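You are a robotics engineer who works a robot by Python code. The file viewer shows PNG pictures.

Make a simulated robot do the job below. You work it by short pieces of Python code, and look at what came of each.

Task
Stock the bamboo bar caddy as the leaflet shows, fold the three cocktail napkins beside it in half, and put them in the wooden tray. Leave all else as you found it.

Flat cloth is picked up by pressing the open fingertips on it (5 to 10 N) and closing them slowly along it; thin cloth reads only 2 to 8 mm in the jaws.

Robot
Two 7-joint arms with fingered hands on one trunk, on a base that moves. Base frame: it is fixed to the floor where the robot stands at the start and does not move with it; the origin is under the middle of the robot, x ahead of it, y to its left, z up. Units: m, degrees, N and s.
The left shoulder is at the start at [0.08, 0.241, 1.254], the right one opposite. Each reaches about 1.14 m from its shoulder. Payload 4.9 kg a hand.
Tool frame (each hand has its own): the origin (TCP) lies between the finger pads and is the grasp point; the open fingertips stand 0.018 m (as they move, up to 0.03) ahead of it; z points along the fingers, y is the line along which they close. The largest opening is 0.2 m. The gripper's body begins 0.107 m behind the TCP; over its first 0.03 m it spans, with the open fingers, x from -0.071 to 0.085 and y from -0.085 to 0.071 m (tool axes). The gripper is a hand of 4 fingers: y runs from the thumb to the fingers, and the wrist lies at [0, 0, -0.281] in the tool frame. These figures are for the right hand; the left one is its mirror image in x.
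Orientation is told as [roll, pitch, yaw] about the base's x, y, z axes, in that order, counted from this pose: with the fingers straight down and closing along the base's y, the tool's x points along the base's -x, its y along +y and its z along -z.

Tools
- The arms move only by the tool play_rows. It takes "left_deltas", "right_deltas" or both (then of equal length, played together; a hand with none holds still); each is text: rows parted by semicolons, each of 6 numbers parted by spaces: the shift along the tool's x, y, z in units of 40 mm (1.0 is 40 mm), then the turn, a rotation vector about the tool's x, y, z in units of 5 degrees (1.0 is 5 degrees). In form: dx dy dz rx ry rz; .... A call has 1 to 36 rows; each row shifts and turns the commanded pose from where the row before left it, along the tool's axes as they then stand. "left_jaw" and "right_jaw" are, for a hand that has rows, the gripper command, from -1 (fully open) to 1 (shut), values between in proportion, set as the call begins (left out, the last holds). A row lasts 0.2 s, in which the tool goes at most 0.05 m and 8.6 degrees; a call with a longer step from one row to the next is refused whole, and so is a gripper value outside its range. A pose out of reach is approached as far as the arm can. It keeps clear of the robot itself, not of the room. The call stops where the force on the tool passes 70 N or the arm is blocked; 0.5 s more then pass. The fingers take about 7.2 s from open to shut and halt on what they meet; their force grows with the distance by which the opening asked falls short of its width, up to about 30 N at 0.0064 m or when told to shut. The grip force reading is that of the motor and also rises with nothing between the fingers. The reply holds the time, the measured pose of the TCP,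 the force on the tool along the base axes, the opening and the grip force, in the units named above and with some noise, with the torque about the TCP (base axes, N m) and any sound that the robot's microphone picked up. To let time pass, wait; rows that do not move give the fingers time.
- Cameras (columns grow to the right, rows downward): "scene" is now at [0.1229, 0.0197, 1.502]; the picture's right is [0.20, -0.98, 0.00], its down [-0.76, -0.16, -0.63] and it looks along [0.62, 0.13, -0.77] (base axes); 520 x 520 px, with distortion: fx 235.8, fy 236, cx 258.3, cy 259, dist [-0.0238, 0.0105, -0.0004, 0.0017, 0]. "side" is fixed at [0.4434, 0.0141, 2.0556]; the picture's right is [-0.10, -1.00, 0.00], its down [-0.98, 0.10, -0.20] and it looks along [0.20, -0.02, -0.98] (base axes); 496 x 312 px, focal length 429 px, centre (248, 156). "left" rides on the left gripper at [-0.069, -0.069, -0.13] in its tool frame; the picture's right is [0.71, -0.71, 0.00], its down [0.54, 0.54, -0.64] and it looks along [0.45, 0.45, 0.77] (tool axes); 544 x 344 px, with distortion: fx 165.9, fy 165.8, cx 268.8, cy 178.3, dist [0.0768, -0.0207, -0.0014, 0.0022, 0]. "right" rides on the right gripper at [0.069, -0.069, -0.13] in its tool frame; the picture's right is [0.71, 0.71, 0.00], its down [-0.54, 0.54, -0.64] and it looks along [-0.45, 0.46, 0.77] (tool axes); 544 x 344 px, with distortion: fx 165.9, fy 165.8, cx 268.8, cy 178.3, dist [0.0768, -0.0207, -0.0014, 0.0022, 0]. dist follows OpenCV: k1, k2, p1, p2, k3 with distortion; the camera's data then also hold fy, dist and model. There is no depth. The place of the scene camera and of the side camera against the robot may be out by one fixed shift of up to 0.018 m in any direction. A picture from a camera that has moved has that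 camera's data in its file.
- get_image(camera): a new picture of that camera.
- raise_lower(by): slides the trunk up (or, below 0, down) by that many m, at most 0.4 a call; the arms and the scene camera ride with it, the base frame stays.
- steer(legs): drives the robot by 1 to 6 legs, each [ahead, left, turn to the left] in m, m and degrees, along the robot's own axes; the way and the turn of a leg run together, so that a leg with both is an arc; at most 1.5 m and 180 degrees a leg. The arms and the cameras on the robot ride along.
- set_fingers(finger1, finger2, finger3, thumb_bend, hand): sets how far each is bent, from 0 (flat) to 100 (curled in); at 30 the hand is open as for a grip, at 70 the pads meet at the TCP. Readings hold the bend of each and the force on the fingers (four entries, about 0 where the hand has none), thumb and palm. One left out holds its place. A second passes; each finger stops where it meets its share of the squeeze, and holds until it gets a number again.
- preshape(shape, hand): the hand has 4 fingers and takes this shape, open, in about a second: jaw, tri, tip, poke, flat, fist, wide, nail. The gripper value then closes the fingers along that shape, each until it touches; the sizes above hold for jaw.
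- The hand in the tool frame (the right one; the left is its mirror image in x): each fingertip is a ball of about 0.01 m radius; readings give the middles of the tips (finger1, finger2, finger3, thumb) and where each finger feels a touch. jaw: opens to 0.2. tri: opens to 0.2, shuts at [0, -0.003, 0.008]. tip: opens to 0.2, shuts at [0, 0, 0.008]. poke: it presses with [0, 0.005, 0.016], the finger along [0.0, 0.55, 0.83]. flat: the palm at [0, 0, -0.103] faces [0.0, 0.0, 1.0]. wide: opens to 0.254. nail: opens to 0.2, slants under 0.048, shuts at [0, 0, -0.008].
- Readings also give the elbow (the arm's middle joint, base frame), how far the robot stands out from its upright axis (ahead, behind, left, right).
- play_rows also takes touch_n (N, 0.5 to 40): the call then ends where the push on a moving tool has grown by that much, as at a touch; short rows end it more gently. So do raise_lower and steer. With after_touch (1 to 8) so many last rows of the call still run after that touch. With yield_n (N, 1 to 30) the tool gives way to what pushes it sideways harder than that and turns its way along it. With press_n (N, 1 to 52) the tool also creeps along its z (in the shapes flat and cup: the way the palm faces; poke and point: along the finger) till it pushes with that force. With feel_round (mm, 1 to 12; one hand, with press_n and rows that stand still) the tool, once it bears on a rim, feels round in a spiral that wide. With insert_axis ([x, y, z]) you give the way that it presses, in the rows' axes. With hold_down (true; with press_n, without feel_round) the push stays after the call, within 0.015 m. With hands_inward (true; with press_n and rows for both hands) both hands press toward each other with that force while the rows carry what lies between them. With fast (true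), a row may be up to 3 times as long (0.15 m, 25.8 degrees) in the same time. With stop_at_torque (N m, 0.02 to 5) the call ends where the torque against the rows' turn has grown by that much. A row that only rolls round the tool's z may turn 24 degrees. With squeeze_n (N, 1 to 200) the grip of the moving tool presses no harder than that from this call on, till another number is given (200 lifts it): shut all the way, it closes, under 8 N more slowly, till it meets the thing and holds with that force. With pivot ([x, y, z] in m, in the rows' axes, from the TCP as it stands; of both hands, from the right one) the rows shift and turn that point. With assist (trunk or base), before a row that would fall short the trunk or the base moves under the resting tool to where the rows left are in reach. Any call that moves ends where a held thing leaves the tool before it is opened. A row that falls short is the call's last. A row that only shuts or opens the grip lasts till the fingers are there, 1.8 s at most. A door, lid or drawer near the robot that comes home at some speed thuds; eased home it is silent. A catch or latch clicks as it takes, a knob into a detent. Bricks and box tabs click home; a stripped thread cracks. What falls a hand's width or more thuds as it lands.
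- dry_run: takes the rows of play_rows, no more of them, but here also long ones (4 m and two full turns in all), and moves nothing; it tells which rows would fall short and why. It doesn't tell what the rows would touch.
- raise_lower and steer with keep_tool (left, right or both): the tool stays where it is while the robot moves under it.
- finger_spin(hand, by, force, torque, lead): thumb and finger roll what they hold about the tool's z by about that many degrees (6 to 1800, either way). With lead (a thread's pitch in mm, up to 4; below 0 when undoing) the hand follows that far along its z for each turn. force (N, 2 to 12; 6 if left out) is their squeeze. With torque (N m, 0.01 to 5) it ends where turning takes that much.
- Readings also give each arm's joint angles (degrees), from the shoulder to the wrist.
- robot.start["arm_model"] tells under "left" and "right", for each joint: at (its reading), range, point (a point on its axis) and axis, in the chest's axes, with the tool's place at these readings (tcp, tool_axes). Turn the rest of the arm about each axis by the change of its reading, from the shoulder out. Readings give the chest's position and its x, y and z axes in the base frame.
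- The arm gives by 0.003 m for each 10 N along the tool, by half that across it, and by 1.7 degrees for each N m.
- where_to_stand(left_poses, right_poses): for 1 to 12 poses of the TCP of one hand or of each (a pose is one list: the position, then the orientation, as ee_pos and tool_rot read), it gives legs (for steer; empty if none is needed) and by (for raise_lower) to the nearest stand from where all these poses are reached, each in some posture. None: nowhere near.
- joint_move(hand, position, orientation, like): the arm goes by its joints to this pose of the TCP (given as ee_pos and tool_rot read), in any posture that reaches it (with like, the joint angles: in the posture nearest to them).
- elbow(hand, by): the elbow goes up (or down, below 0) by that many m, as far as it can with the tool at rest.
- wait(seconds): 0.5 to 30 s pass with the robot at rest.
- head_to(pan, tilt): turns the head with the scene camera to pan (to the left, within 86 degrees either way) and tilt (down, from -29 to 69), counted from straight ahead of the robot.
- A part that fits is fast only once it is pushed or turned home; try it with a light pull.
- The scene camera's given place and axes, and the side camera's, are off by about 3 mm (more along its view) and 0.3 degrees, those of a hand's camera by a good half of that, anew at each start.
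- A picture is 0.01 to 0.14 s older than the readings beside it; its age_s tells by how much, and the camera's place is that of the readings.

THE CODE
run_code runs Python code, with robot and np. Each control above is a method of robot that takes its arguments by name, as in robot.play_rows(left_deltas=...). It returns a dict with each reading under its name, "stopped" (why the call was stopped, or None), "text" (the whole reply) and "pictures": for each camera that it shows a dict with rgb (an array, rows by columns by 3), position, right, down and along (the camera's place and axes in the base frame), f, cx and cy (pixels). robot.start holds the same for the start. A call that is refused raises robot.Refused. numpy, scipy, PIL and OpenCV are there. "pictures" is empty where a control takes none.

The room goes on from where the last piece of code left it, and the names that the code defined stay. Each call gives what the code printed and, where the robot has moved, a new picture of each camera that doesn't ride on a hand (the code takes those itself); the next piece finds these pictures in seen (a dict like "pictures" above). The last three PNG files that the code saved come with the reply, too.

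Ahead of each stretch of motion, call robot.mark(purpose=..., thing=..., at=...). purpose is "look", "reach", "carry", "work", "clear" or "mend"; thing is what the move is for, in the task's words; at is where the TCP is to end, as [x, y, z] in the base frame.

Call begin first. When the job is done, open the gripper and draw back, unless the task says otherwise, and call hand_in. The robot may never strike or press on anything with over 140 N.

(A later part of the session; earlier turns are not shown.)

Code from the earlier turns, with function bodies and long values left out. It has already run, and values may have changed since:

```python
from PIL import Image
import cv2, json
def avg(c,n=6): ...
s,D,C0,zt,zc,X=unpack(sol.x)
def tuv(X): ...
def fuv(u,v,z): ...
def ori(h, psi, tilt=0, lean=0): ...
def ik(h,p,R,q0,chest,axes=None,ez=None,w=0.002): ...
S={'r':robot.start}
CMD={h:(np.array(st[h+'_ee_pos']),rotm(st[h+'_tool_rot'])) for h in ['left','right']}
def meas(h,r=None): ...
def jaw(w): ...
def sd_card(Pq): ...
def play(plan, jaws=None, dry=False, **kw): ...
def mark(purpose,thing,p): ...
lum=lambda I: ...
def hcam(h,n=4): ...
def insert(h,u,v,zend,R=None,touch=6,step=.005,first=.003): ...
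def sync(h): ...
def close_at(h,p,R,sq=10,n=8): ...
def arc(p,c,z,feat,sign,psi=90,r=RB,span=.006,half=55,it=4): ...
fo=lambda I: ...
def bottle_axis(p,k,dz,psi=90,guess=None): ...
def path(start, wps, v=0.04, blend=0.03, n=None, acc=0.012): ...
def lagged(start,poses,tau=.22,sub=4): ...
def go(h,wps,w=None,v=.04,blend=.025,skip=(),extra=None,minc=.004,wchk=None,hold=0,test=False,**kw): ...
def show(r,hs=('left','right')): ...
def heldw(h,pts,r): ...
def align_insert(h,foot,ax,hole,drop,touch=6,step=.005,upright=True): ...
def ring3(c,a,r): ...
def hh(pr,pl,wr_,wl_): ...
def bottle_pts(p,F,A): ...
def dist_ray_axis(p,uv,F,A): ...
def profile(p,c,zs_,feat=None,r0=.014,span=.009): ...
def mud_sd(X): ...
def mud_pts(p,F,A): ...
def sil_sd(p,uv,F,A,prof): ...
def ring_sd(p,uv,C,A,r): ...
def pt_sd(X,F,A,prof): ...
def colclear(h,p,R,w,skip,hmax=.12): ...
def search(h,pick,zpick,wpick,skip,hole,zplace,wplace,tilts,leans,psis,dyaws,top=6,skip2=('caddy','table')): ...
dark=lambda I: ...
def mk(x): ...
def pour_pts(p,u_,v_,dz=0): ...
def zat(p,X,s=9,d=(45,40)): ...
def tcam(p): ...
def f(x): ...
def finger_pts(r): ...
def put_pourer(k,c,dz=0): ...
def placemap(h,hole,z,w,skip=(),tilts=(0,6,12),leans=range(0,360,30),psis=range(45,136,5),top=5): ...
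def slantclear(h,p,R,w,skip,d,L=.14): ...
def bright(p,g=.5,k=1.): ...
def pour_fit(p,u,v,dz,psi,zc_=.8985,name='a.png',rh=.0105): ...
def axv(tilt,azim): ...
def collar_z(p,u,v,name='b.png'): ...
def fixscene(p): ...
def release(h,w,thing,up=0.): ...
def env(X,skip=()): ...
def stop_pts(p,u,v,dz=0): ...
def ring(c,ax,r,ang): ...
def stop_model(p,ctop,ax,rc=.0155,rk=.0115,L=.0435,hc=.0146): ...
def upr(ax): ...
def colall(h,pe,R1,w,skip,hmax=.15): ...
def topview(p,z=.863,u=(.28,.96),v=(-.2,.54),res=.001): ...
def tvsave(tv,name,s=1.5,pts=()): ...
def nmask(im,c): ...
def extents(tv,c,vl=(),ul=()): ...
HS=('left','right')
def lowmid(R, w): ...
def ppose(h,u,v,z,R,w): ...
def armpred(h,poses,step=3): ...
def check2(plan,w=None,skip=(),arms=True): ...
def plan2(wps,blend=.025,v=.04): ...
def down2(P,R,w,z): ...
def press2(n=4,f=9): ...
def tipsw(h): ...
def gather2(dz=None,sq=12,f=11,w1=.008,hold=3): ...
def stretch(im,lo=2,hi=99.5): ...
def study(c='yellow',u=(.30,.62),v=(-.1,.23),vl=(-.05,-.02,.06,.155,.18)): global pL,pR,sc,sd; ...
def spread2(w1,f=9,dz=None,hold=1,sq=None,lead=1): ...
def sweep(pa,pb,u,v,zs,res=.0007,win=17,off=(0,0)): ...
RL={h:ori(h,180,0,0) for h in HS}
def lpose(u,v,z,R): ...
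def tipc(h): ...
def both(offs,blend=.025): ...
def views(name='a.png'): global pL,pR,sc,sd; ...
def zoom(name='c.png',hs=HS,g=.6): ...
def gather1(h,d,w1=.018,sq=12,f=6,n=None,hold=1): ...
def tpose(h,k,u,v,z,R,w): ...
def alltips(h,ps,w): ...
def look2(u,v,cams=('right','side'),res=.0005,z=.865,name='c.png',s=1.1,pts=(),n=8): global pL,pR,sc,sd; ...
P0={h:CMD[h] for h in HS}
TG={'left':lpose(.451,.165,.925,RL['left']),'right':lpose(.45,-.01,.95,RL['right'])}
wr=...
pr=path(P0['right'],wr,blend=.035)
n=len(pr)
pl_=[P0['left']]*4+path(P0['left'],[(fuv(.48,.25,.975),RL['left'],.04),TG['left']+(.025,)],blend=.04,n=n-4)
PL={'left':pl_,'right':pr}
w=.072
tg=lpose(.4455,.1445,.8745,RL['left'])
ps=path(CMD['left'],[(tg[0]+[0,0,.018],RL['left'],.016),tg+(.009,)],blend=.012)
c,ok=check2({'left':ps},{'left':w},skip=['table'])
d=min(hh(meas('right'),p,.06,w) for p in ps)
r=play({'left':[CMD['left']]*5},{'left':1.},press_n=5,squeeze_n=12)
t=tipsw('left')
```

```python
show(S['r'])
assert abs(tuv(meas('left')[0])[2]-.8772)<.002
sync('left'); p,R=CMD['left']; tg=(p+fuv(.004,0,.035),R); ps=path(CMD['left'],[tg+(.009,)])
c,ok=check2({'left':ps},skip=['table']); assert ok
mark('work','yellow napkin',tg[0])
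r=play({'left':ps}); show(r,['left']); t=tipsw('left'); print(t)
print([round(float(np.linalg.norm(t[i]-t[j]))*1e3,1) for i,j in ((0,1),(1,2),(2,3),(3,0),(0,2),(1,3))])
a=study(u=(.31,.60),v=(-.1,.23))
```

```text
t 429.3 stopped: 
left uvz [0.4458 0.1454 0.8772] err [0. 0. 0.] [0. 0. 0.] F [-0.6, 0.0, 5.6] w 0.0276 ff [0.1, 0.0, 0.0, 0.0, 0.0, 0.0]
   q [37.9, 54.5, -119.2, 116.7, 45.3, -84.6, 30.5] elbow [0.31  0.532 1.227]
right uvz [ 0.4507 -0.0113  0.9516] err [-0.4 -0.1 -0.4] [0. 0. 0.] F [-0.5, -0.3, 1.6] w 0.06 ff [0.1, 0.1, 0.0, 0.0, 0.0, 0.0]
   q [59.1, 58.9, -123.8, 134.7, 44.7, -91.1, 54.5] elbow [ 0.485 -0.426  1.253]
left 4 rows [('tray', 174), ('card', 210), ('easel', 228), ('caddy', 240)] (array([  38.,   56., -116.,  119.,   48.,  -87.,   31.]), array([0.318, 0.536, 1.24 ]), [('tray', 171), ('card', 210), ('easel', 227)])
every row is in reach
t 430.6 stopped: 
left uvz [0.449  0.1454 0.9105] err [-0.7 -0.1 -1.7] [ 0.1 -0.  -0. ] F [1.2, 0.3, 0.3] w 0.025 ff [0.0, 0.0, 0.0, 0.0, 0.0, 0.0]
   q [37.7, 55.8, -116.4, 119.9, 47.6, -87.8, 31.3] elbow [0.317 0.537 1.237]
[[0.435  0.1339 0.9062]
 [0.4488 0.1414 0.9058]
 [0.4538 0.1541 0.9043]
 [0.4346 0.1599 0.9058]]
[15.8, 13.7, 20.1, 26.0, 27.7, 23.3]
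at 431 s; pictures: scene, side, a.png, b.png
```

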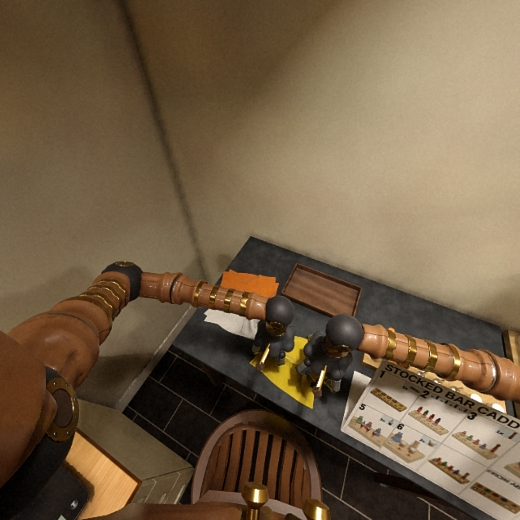

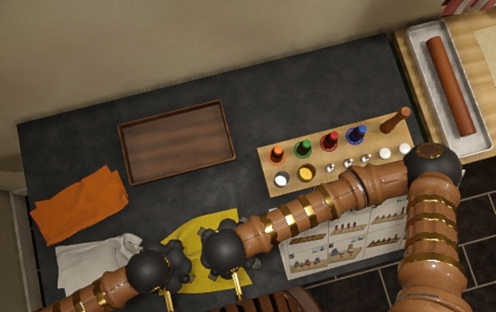

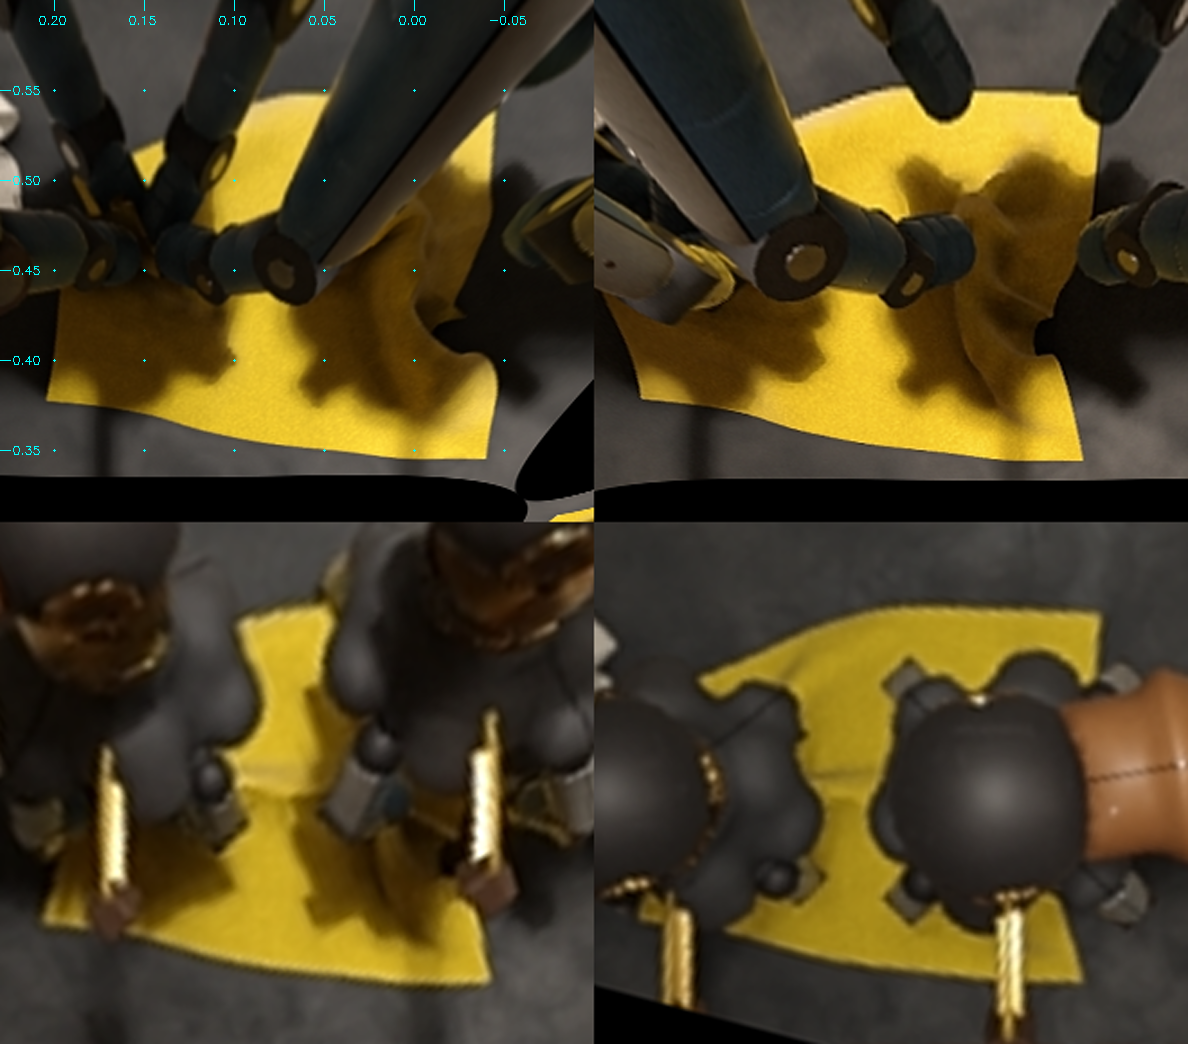

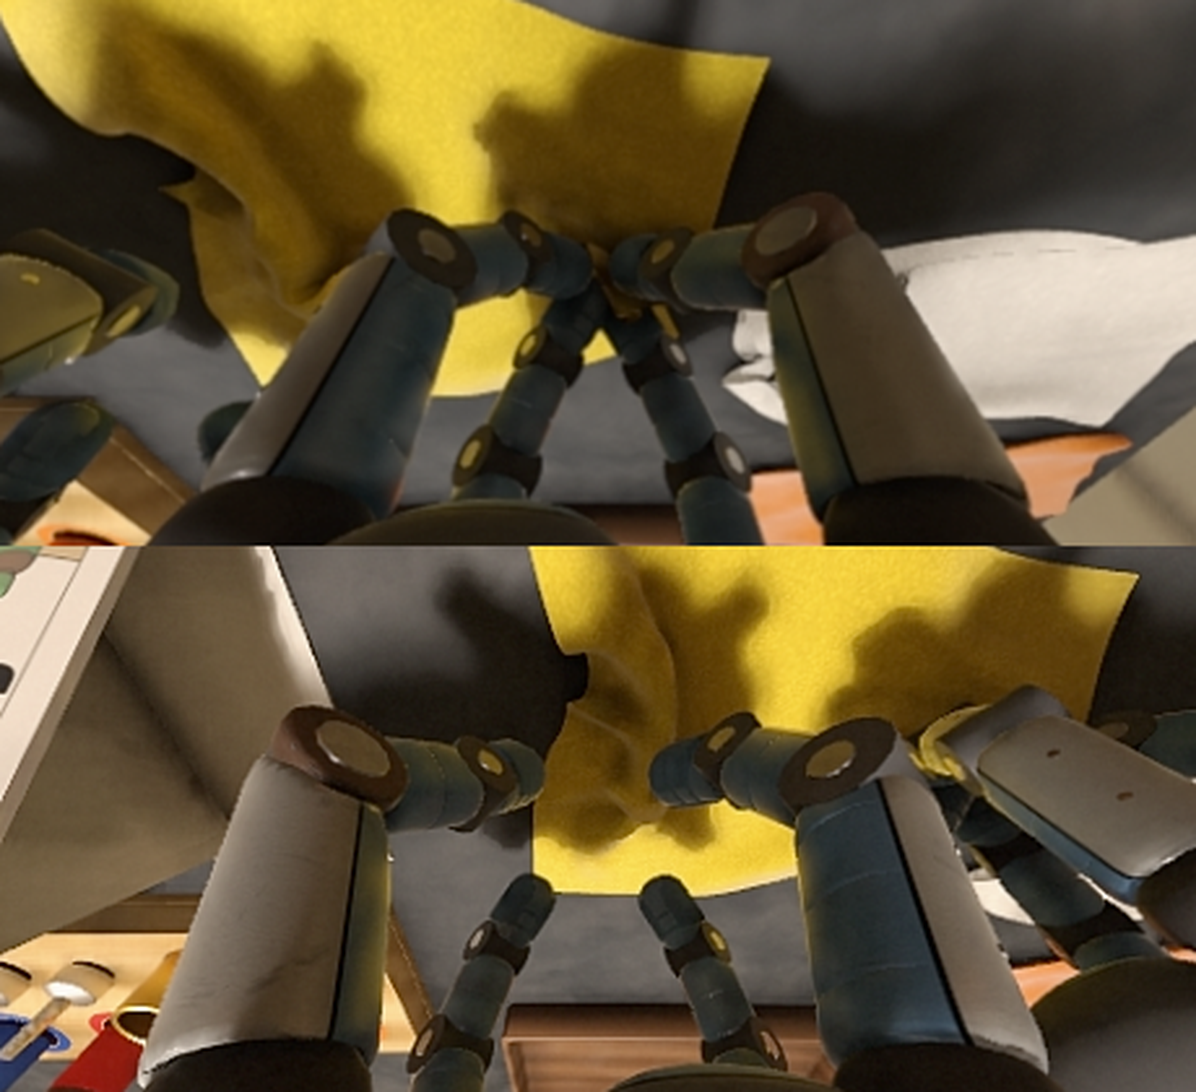

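```python
sync('left'); p,R=CMD['left']; tg=(fuv(.50,.185,.99),R); ps=path(CMD['left'],[(p+fuv(.015,.008,.04),R,.012),tg+(.014,)],blend=.03)
c,ok=check2({'left':ps},skip=['table']); assert ok
mark('work','yellow napkin',tg[0])
r=play({'left':ps}); show(r); t=tipsw('left'); print(t)
print([round(float(np.linalg.norm(t[i]-t[j]))*1e3,1) for i,j in ((0,1),(1,2),(2,3),(3,0),(0,2),(1,3))])
a=study(u=(.31,.62),v=(-.08,.27))
```

```text
left 9 rows [('tray', 170), ('card', 210), ('easel', 239), ('caddy', 246)] (array([  39.,   62., -107.,  121.,   58.,  -91.,   26.]), array([0.33 , 0.563, 1.284]), [('tray', 166), ('card', 211), ('easel', 240)])
every row is in reach
t 432.8 stopped: 
left uvz [0.5006 0.1851 0.9898] err [ 0.6  0.2 -0.2] [-0. -0.  0.] F [-2.3, 1.3, 0.8] w 0.025 ff [0.0, 0.0, 0.0, 0.1, 0.0, 0.1]
   q [38.9, 62.1, -106.9, 121.6, 57.5, -91.6, 26.5] elbow [0.331 0.564 1.283]
right uvz [ 0.4508 -0.0111  0.9515] err [-0.3  0.1 -0.5] [0. 0. 0.] F [-0.5, -0.4, 1.5] w 0.06 ff [0.0, 0.0, 0.1, 0.0, 0.0, 0.0]
   q [59.1, 58.9, -123.9, 134.8, 44.6, -91.1, 54.6] elbow [ 0.485 -0.426  1.253]
[[0.4866 0.1736 0.9855]
 [0.5004 0.1811 0.9851]
 [0.5054 0.1937 0.9836]
 [0.4862 0.1996 0.9851]]
[15.8, 13.7, 20.1, 26.0, 27.7, 23.3]
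at 433 s; pictures: scene, side, a.png, b.png
```

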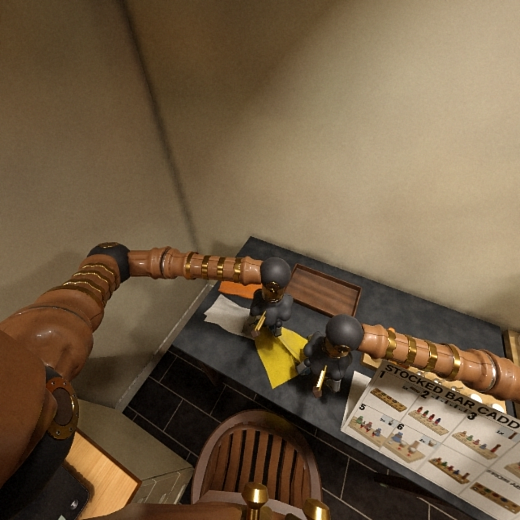

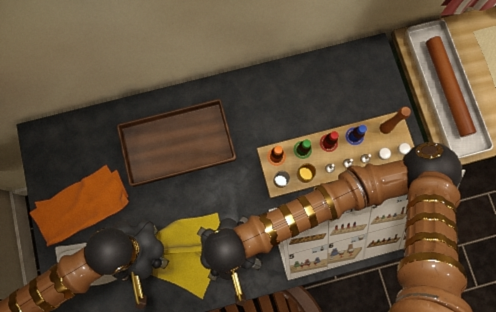

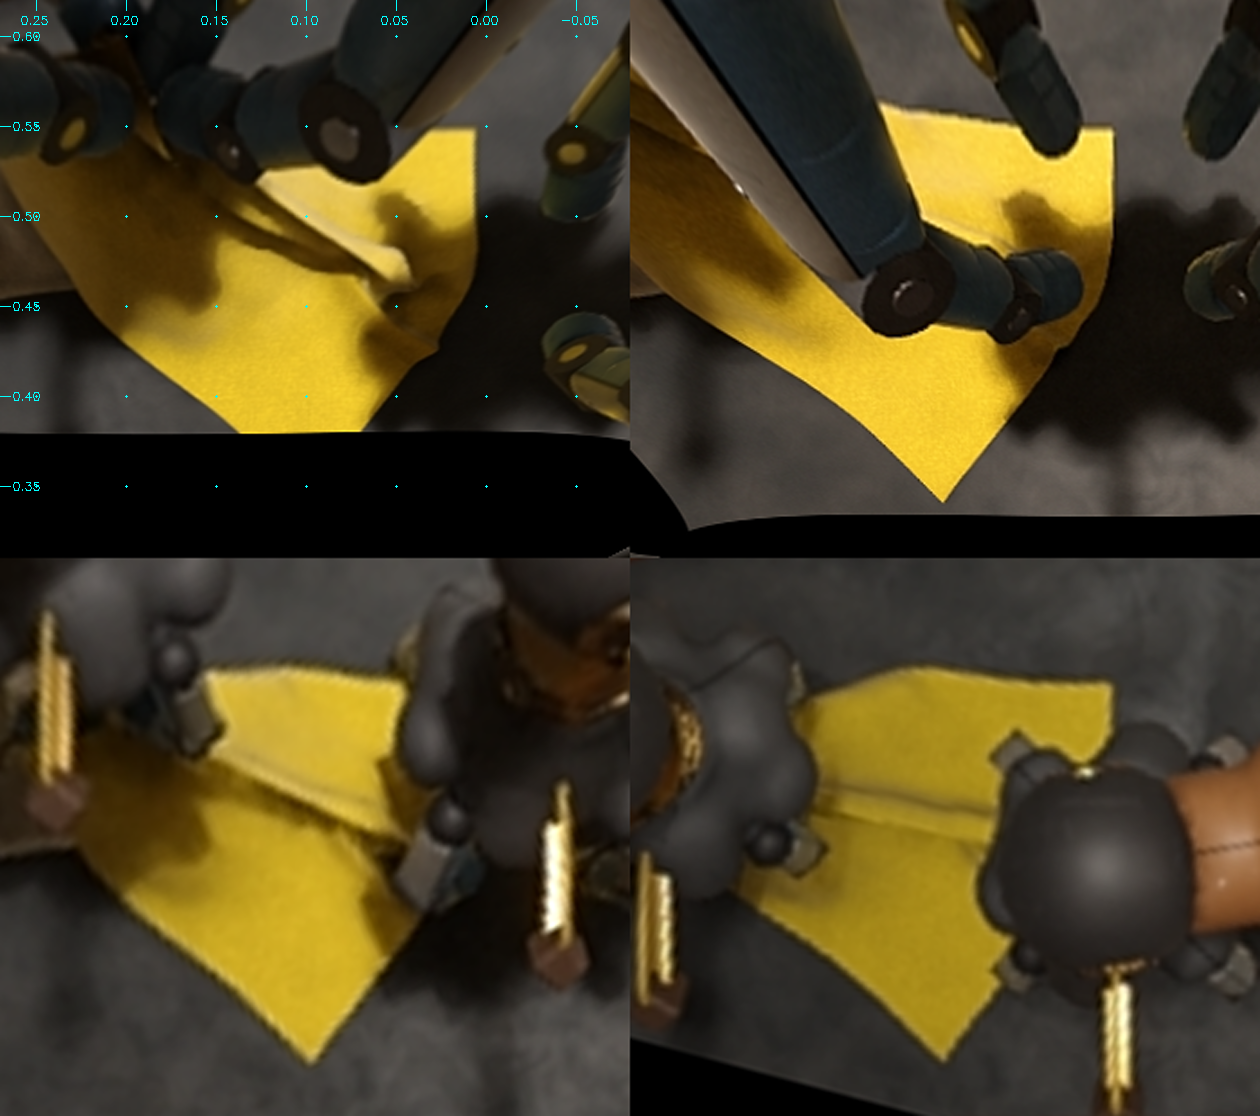

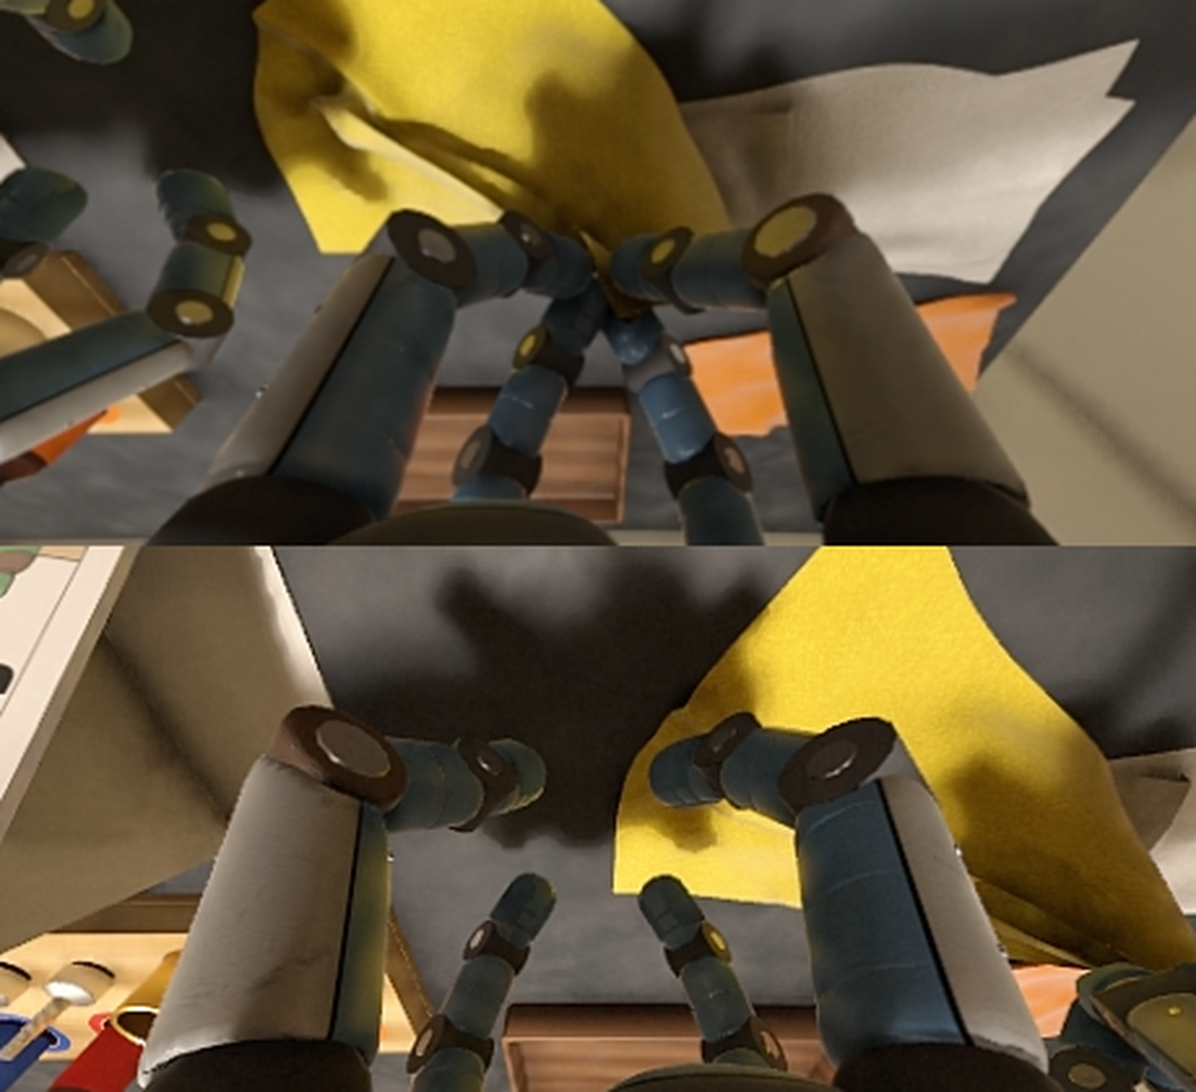

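```python
sync('right'); w=.062; R=ori('right',146)
tg=lpose(.425,.024,.875,R); print(alltips('right',tg,w))
ps=path(CMD['right'],[(tg[0]+[0,0,.028],R,.022),tg+(.01,)],blend=.015)
c,ok=check2({'right':ps},{'right':w},skip=['table']); d=min(hh(p,meas('left'),w,.025) for p in ps); print(d)
if ok and c>.01 and d>.008:
    mark('reach','yellow napkin',tg[0])
    r=play({'right':ps},{'right':jaw(w)}); sync('right'); r=play({'right':[CMD['right']]*3},press_n=7); show(r,['right']); print(tipsw('right'))
    a=study(u=(.31,.62),v=(-.08,.27))
```

```text
[[ 0.4172  0.0642  0.875 ]
 [ 0.4652  0.0318  0.875 ]
 [ 0.4328 -0.0162  0.875 ]
 [ 0.3848  0.0162  0.875 ]]
right 13 rows [('card', 52), ('easel', 93), ('caddy', 118), ('steel', 125)] (array([  63.,   45., -128.,  126.,   34.,  -94.,   81.]), array([ 0.419, -0.391,  1.167]), [('card', -17), ('easel', 98), ('caddy', 125)])
every row is in reach
0.03645591078637968
t 437.1 stopped: 
right uvz [0.4251 0.024  0.8805] err [0. 0. 0.] [0. 0. 0.] F [-0.2, -0.6, 4.6] w 0.0622 ff [0.1, 0.0, 0.0, 0.1, 0.0, 0.0]
   q [63.2, 44.7, -128.2, 126.3, 33.5, -94.2, 81.5] elbow [ 0.417 -0.392  1.167]
[[ 0.4169  0.0644  0.872 ]
 [ 0.4649  0.0318  0.8721]
 [ 0.4329 -0.0166  0.8723]
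 [ 0.3841  0.016   0.8725]]
at 437 s; pictures: scene, side, a.png, b.png
```

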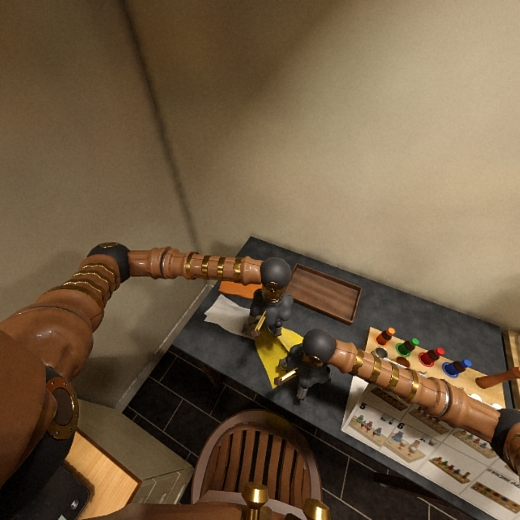

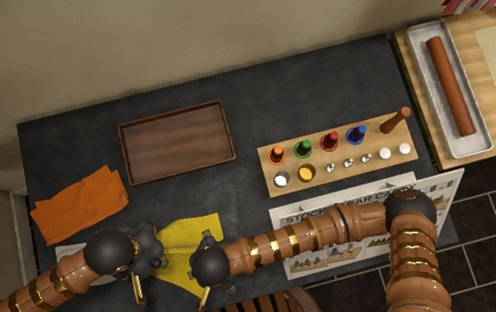

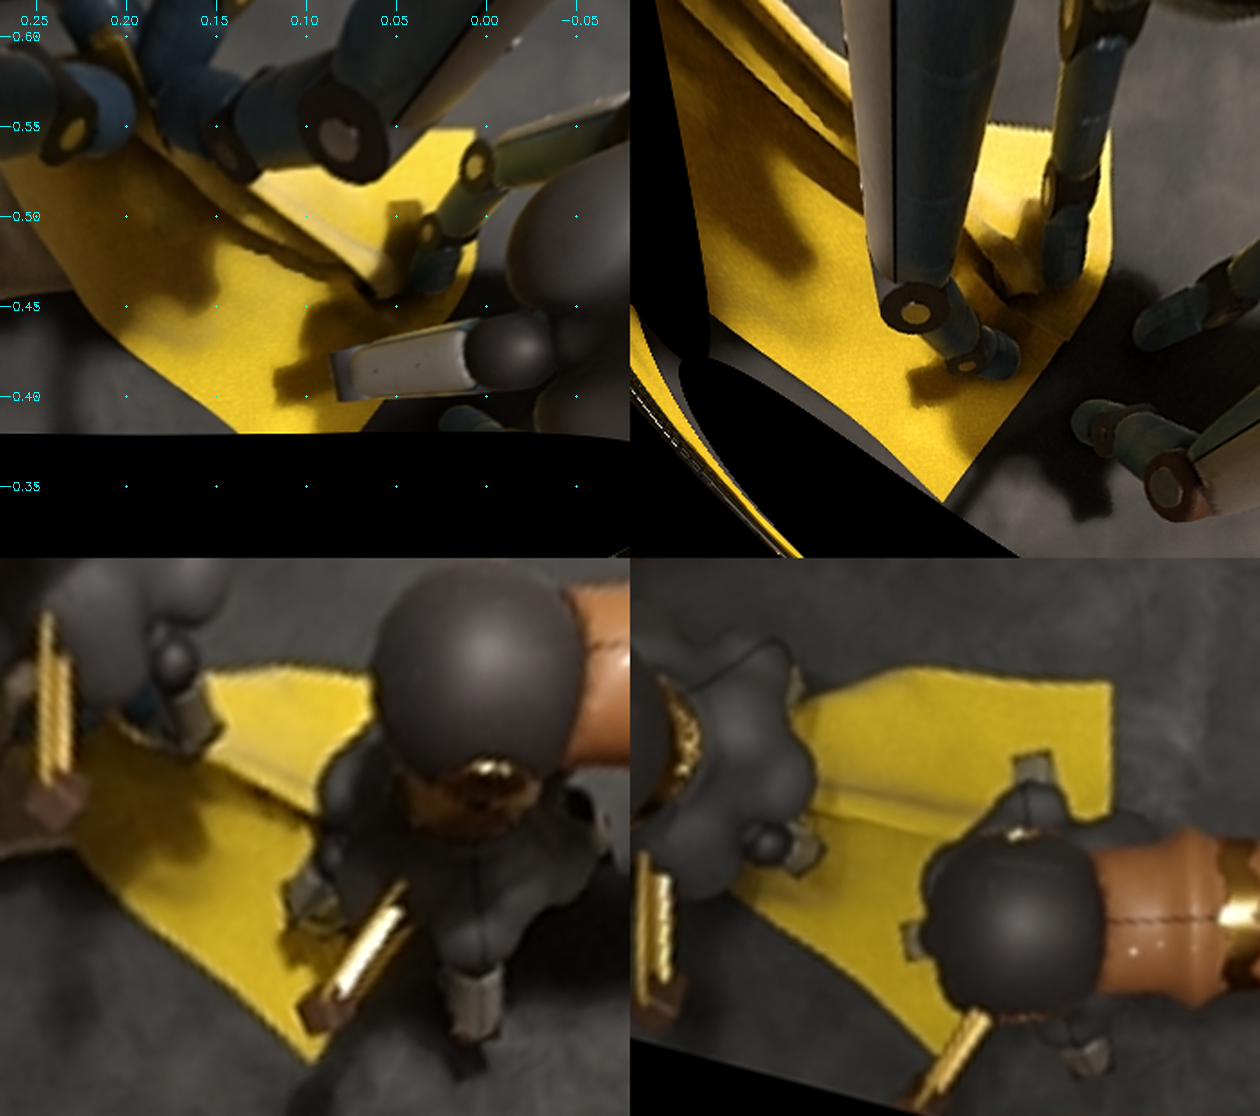

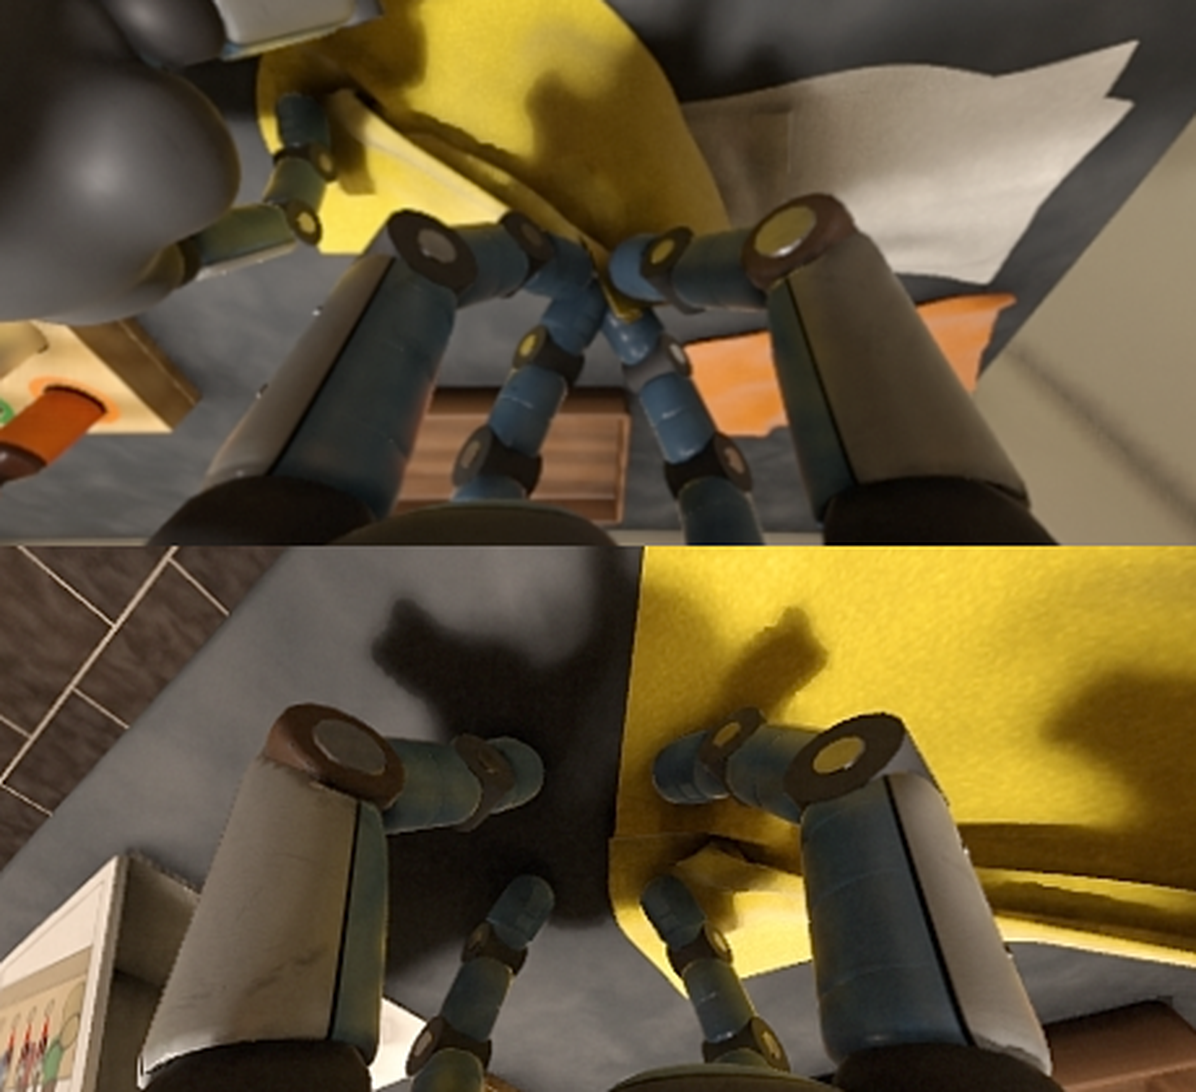

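```python
am=robot.start['arm_model']['right']; print([j['range'] for j in am['joints']] if isinstance(am,dict) and 'joints' in am else str(am)[:900])
s0=np.array(robot.start['pictures']['side']['rgb']); s1=avg('side',6)['rgb']
im=np.vstack([s0[150:312,250:496],s1[150:312,250:496]]); Image.fromarray(im.astype(np.uint8)).resize((984,1296),Image.LANCZOS).save('a.png')
p=hcam('left',6); Image.fromarray(bright(p,.8)['rgb']).resize((1088,688),Image.LANCZOS).save('b.png')
p=hcam('right',6); Image.fromarray(bright(p,.8)['rgb']).resize((1088,688),Image.LANCZOS).save('c.png')
```

```text
{'at': [-23.76, 100.25, 64.12, 133.6, -115.43, -101.17, 155.35], 'range': [[-107.0, 107.0], [-66.0, 124.0], [-147.0, 147.0], [2.0, 147.0], [-164.0, 164.0], [-115.0, 115.0], [-172.0, 172.0]], 'point': [[0.0739, -0.2425, 0.1105], [0.0744, -0.2424, 0.0002], [0.1951, -0.1892, 0.0247], [0.4888, -0.1006, 0.0995], [0.4698, -0.2311, 0.1418], [0.3544, -0.4816, 0.1938], [0.3551, -0.4813, 0.1238]], 'axis': [[0.0045, 0.0012, -1.0], [0.4029, -0.9153, 0.0007], [0.8999, 0.3962, 0.1823], [0.3262, -0.334, -0.8843], [-0.411, -0.8926, 0.1855], [-0.9089, 0.417, -0.0072], [0.01, 0.0046, -0.9999]], 'slides': [False, False, False, False, False, False, False], 'tcp': [0.3572, -0.4803, -0.0869], 'tool_axes': [[-1.0, -0.0001, -0.01], [-0.0002, 1.0, 0.0046], [0.01, 0.0046, -0.9999]]}
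at 437 s; pictures: a.png, b.png, c.png
```

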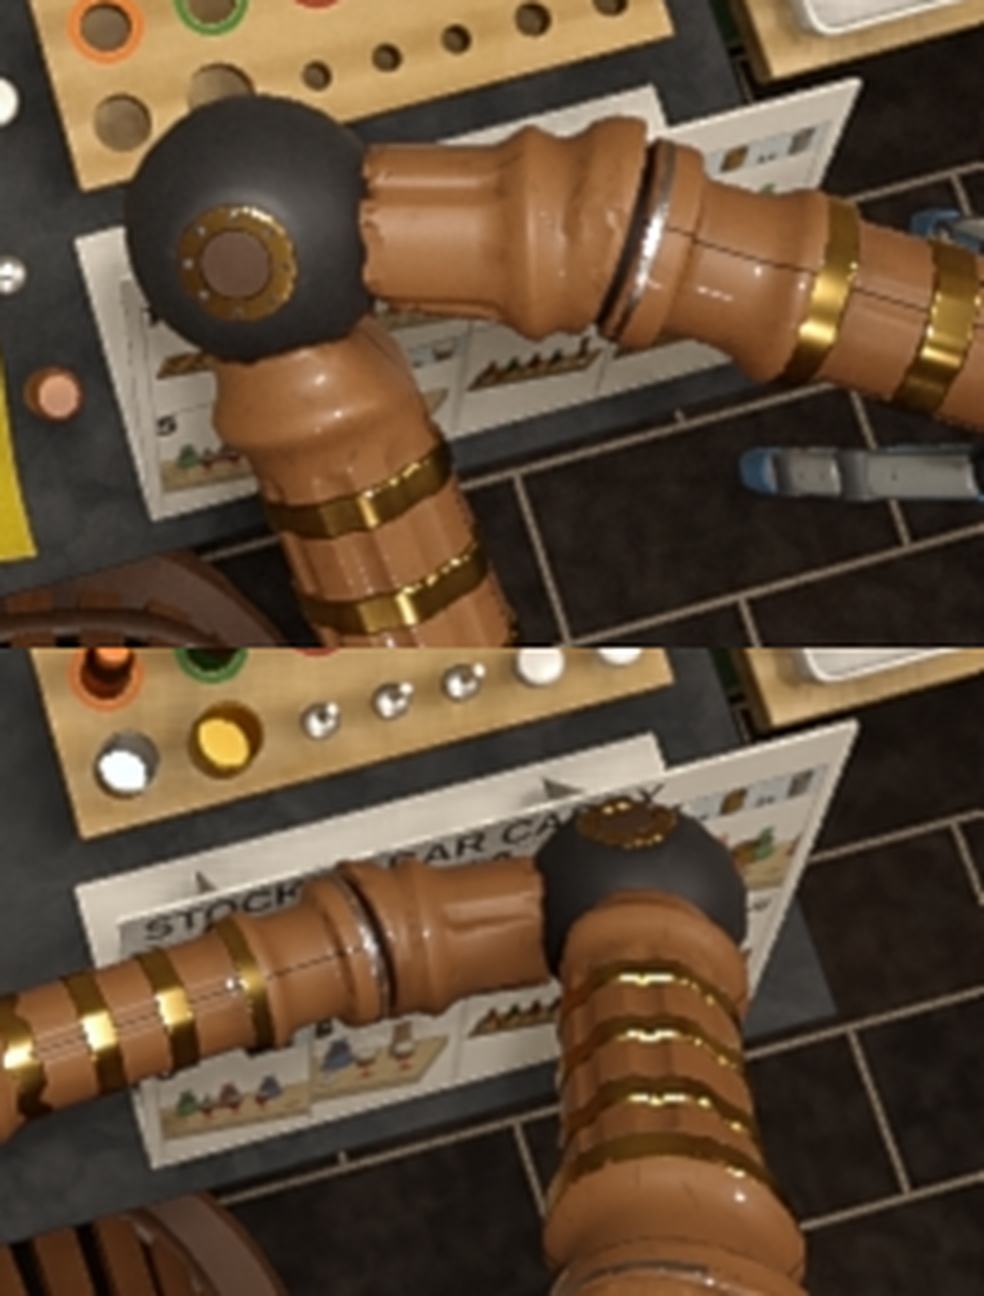

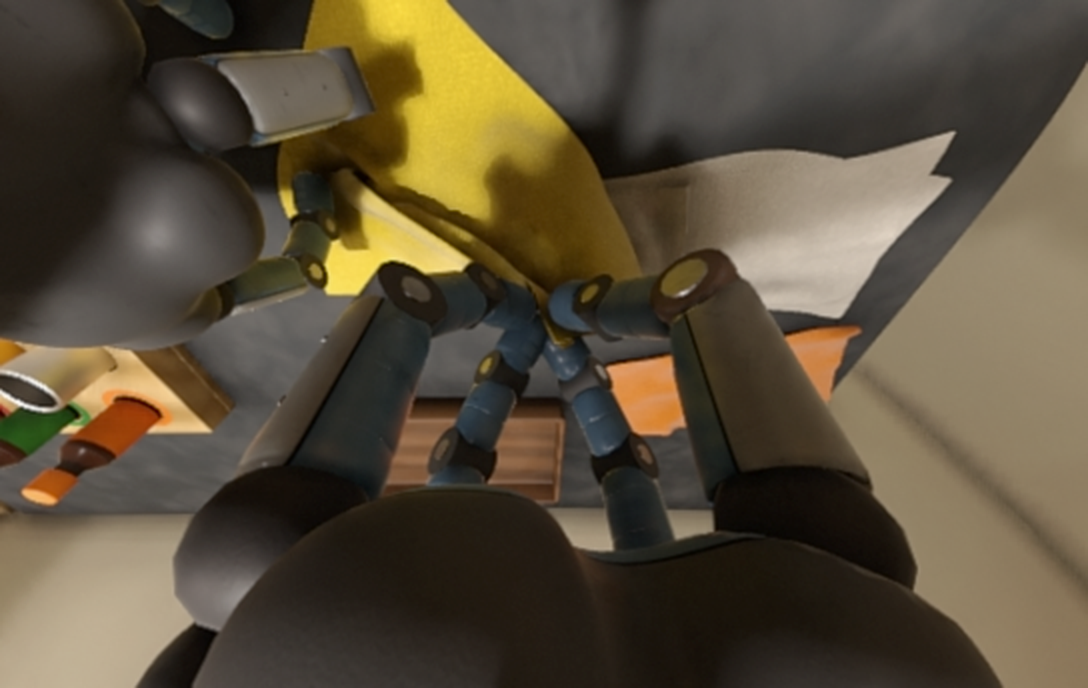

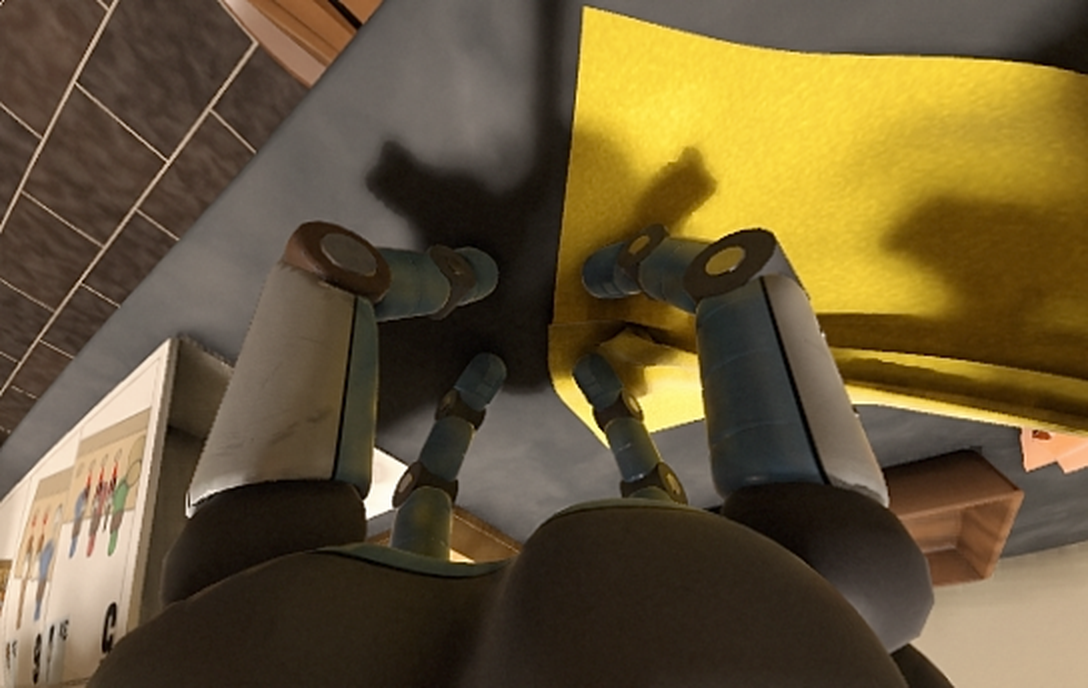

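```python
s1=avg('side',12)['rgb']
def crop(s,x,y,r=14,k=16): return cv2.resize(np.ascontiguousarray(s[y-r:y+r,x-r:x+r]).astype(np.uint8),None,fx=k,fy=k,interpolation=cv2.INTER_CUBIC)
Image.fromarray(np.vstack([np.hstack([crop(s,462,173),crop(s,412,173)]) for s in (s0,np.array(C0['side']['rgb']),s1)])).save('a.png')
r=S['r']; q,e,pts=ik('right',*meas('right'),np.array(r['right_joint angles']),r['chest position'],r['chest axes']); print(tuv(np.array(pts)).round(3))
```

```text
[[ 0.195 -0.194  1.614]
 [ 0.195 -0.194  1.503]
 [ 0.258 -0.264  1.407]
 [ 0.418 -0.39   1.166]
 [ 0.436 -0.255  1.141]
 [ 0.425  0.025  1.161]
 [ 0.425  0.024  1.091]]
at 437 s; pictures: a.png
```

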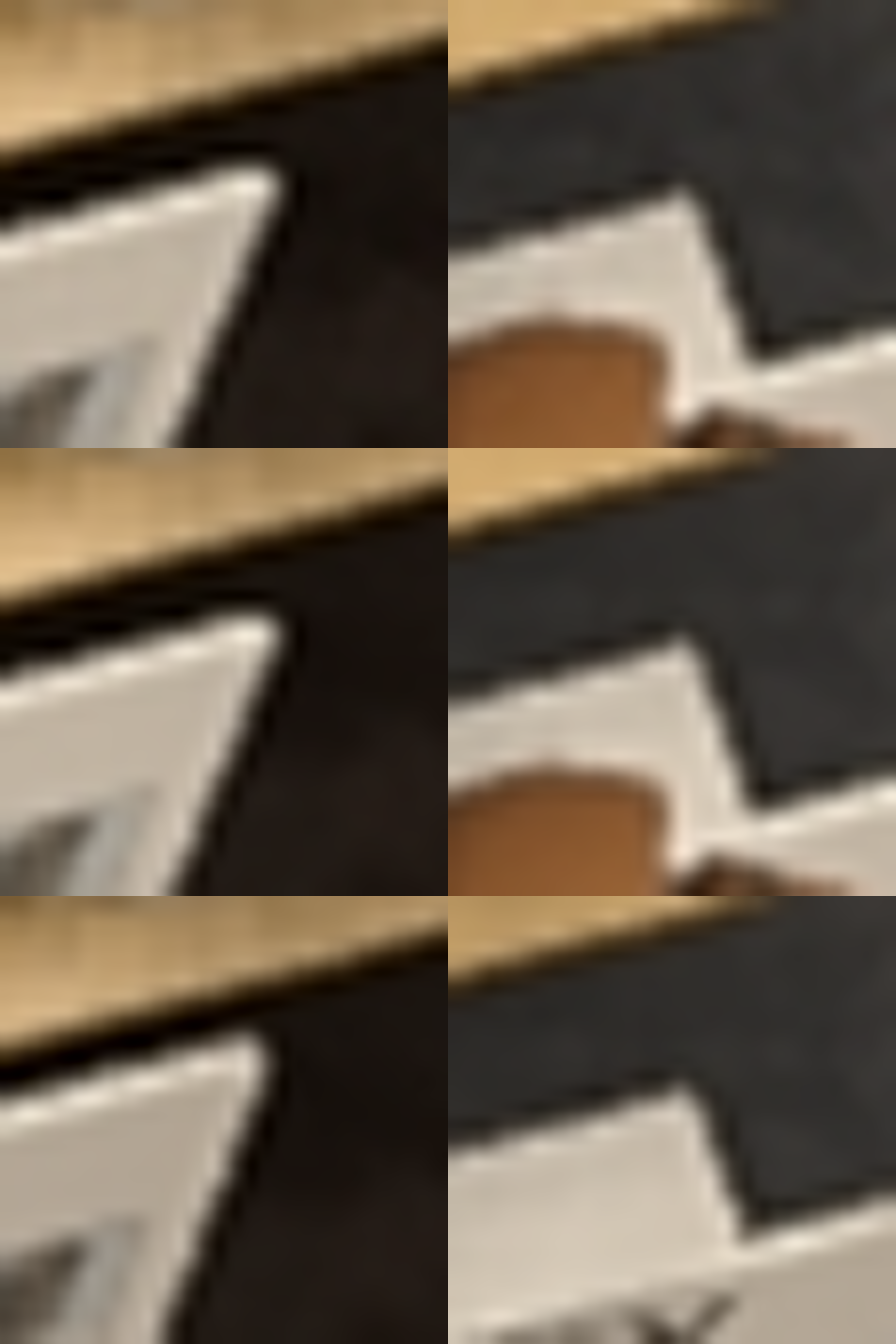

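```python
def forearm_gap(pts):
    P=np.array(pts); t=np.linspace(0,1,12)[:,None]
    X=np.vstack([P[3]+(P[4]-P[3])*t,P[4]+(P[5]-P[4])*t]); rad=np.r_[np.linspace(.056,.048,12),np.linspace(.048,.044,12)]
    return float((sd_card(tuv(X))-rad).min())
r=S['r']; q0=np.array(r['right_joint angles']); p,R=meas('right')
for dz in (0,.01,.02):
    out=[]; q=q0
    for ez in (1.12,1.14,1.155,1.166,1.18,1.2,1.22,1.24,1.26,1.28,1.3):
        q,e,pts=ik('right',p+[0,0,dz],R,q0,r['chest position'],r['chest axes'],ez=ez,w=.0005)
        out.append((round(pts[3][2],3),round(tuv(pts[3])[0],3),round(forearm_gap(pts)*1e3,1)))
    print(dz,[tuple(map(float,o)) for o in out]); print('   q',q.round(0))
```

```text
0 [(1.12, 0.339, 24.0), (1.14, 0.376, 11.8), (1.155, 0.4, 1.8), (1.166, 0.417, -4.8), (1.18, 0.438, -11.8), (1.2, 0.464, -9.7), (1.22, 0.489, 0.3), (1.24, 0.511, 7.4), (1.26, 0.532, 14.9), (1.28, 0.551, 23.8), (1.3, 0.568, 33.4)]
   q [  41.   67. -132.  126.   45.  -75.  105.]
0.01 [(1.12, 0.34, 26.3), (1.14, 0.376, 12.9), (1.155, 0.401, 3.2), (1.166, 0.417, -3.3), (1.18, 0.437, -9.6), (1.2, 0.464, -6.4), (1.22, 0.488, 5.4), (1.24, 0.51, 13.2), (1.26, 0.53, 20.9), (1.28, 0.549, 29.5), (1.3, 0.566, 38.8)]
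   q [  42.   66. -131.  127.   46.  -76.  104.]
0.02 [(1.12, 0.341, 28.5), (1.14, 0.377, 13.9), (1.155, 0.401, 4.4), (1.166, 0.418, -1.9), (1.18, 0.437, -7.2), (1.2, 0.463, -3.1), (1.22, 0.487, 10.0), (1.24, 0.509, 18.9), (1.26, 0.529, 26.9), (1.28, 0.548, 35.3), (1.3, 0.564, 44.4)]
   q [  42.   66. -130.  128.   46.  -77.  104.]
at 437 s; pictures: none, as the robot has not moved
```

```python
mark('mend','leaflet',meas('right')[0])
r=robot.elbow(hand='right',by=-.035); S['r']=r; show(r,['right']); print(tipsw('right'))
q,e,pts=ik('right',*meas('right'),np.array(r['right_joint angles']),r['chest position'],r['chest axes']); print('gap',forearm_gap(pts))
s1=avg('side',12)['rgb']
Image.fromarray(np.vstack([np.hstack([crop(s,462,173),crop(s,412,173)]) for s in (np.array(C0['side']['rgb']),s1)])).save('c.png')
a=study(u=(.31,.62),v=(-.08,.27))
```

```text
t 438.2 stopped: 
right uvz [0.4249 0.0243 0.8804] err [-0.2  0.3 -0.1] [-0.   0.1 -0.1] F [-0.3, -1.0, 3.4] w 0.0624 ff [0.0, 0.0, 0.1, 0.0, 0.0, 0.1]
   q [71.6, 37.6, -129.3, 126.3, 28.5, -99.0, 73.2] elbow [ 0.361 -0.386  1.133]
[[ 0.4167  0.0647  0.872 ]
 [ 0.4647  0.0322  0.872 ]
 [ 0.4329 -0.0162  0.8721]
 [ 0.384   0.0163  0.8724]]
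gap 0.017718732026251377
at 438 s; pictures: scene, side, c.png, a.png, b.png
```

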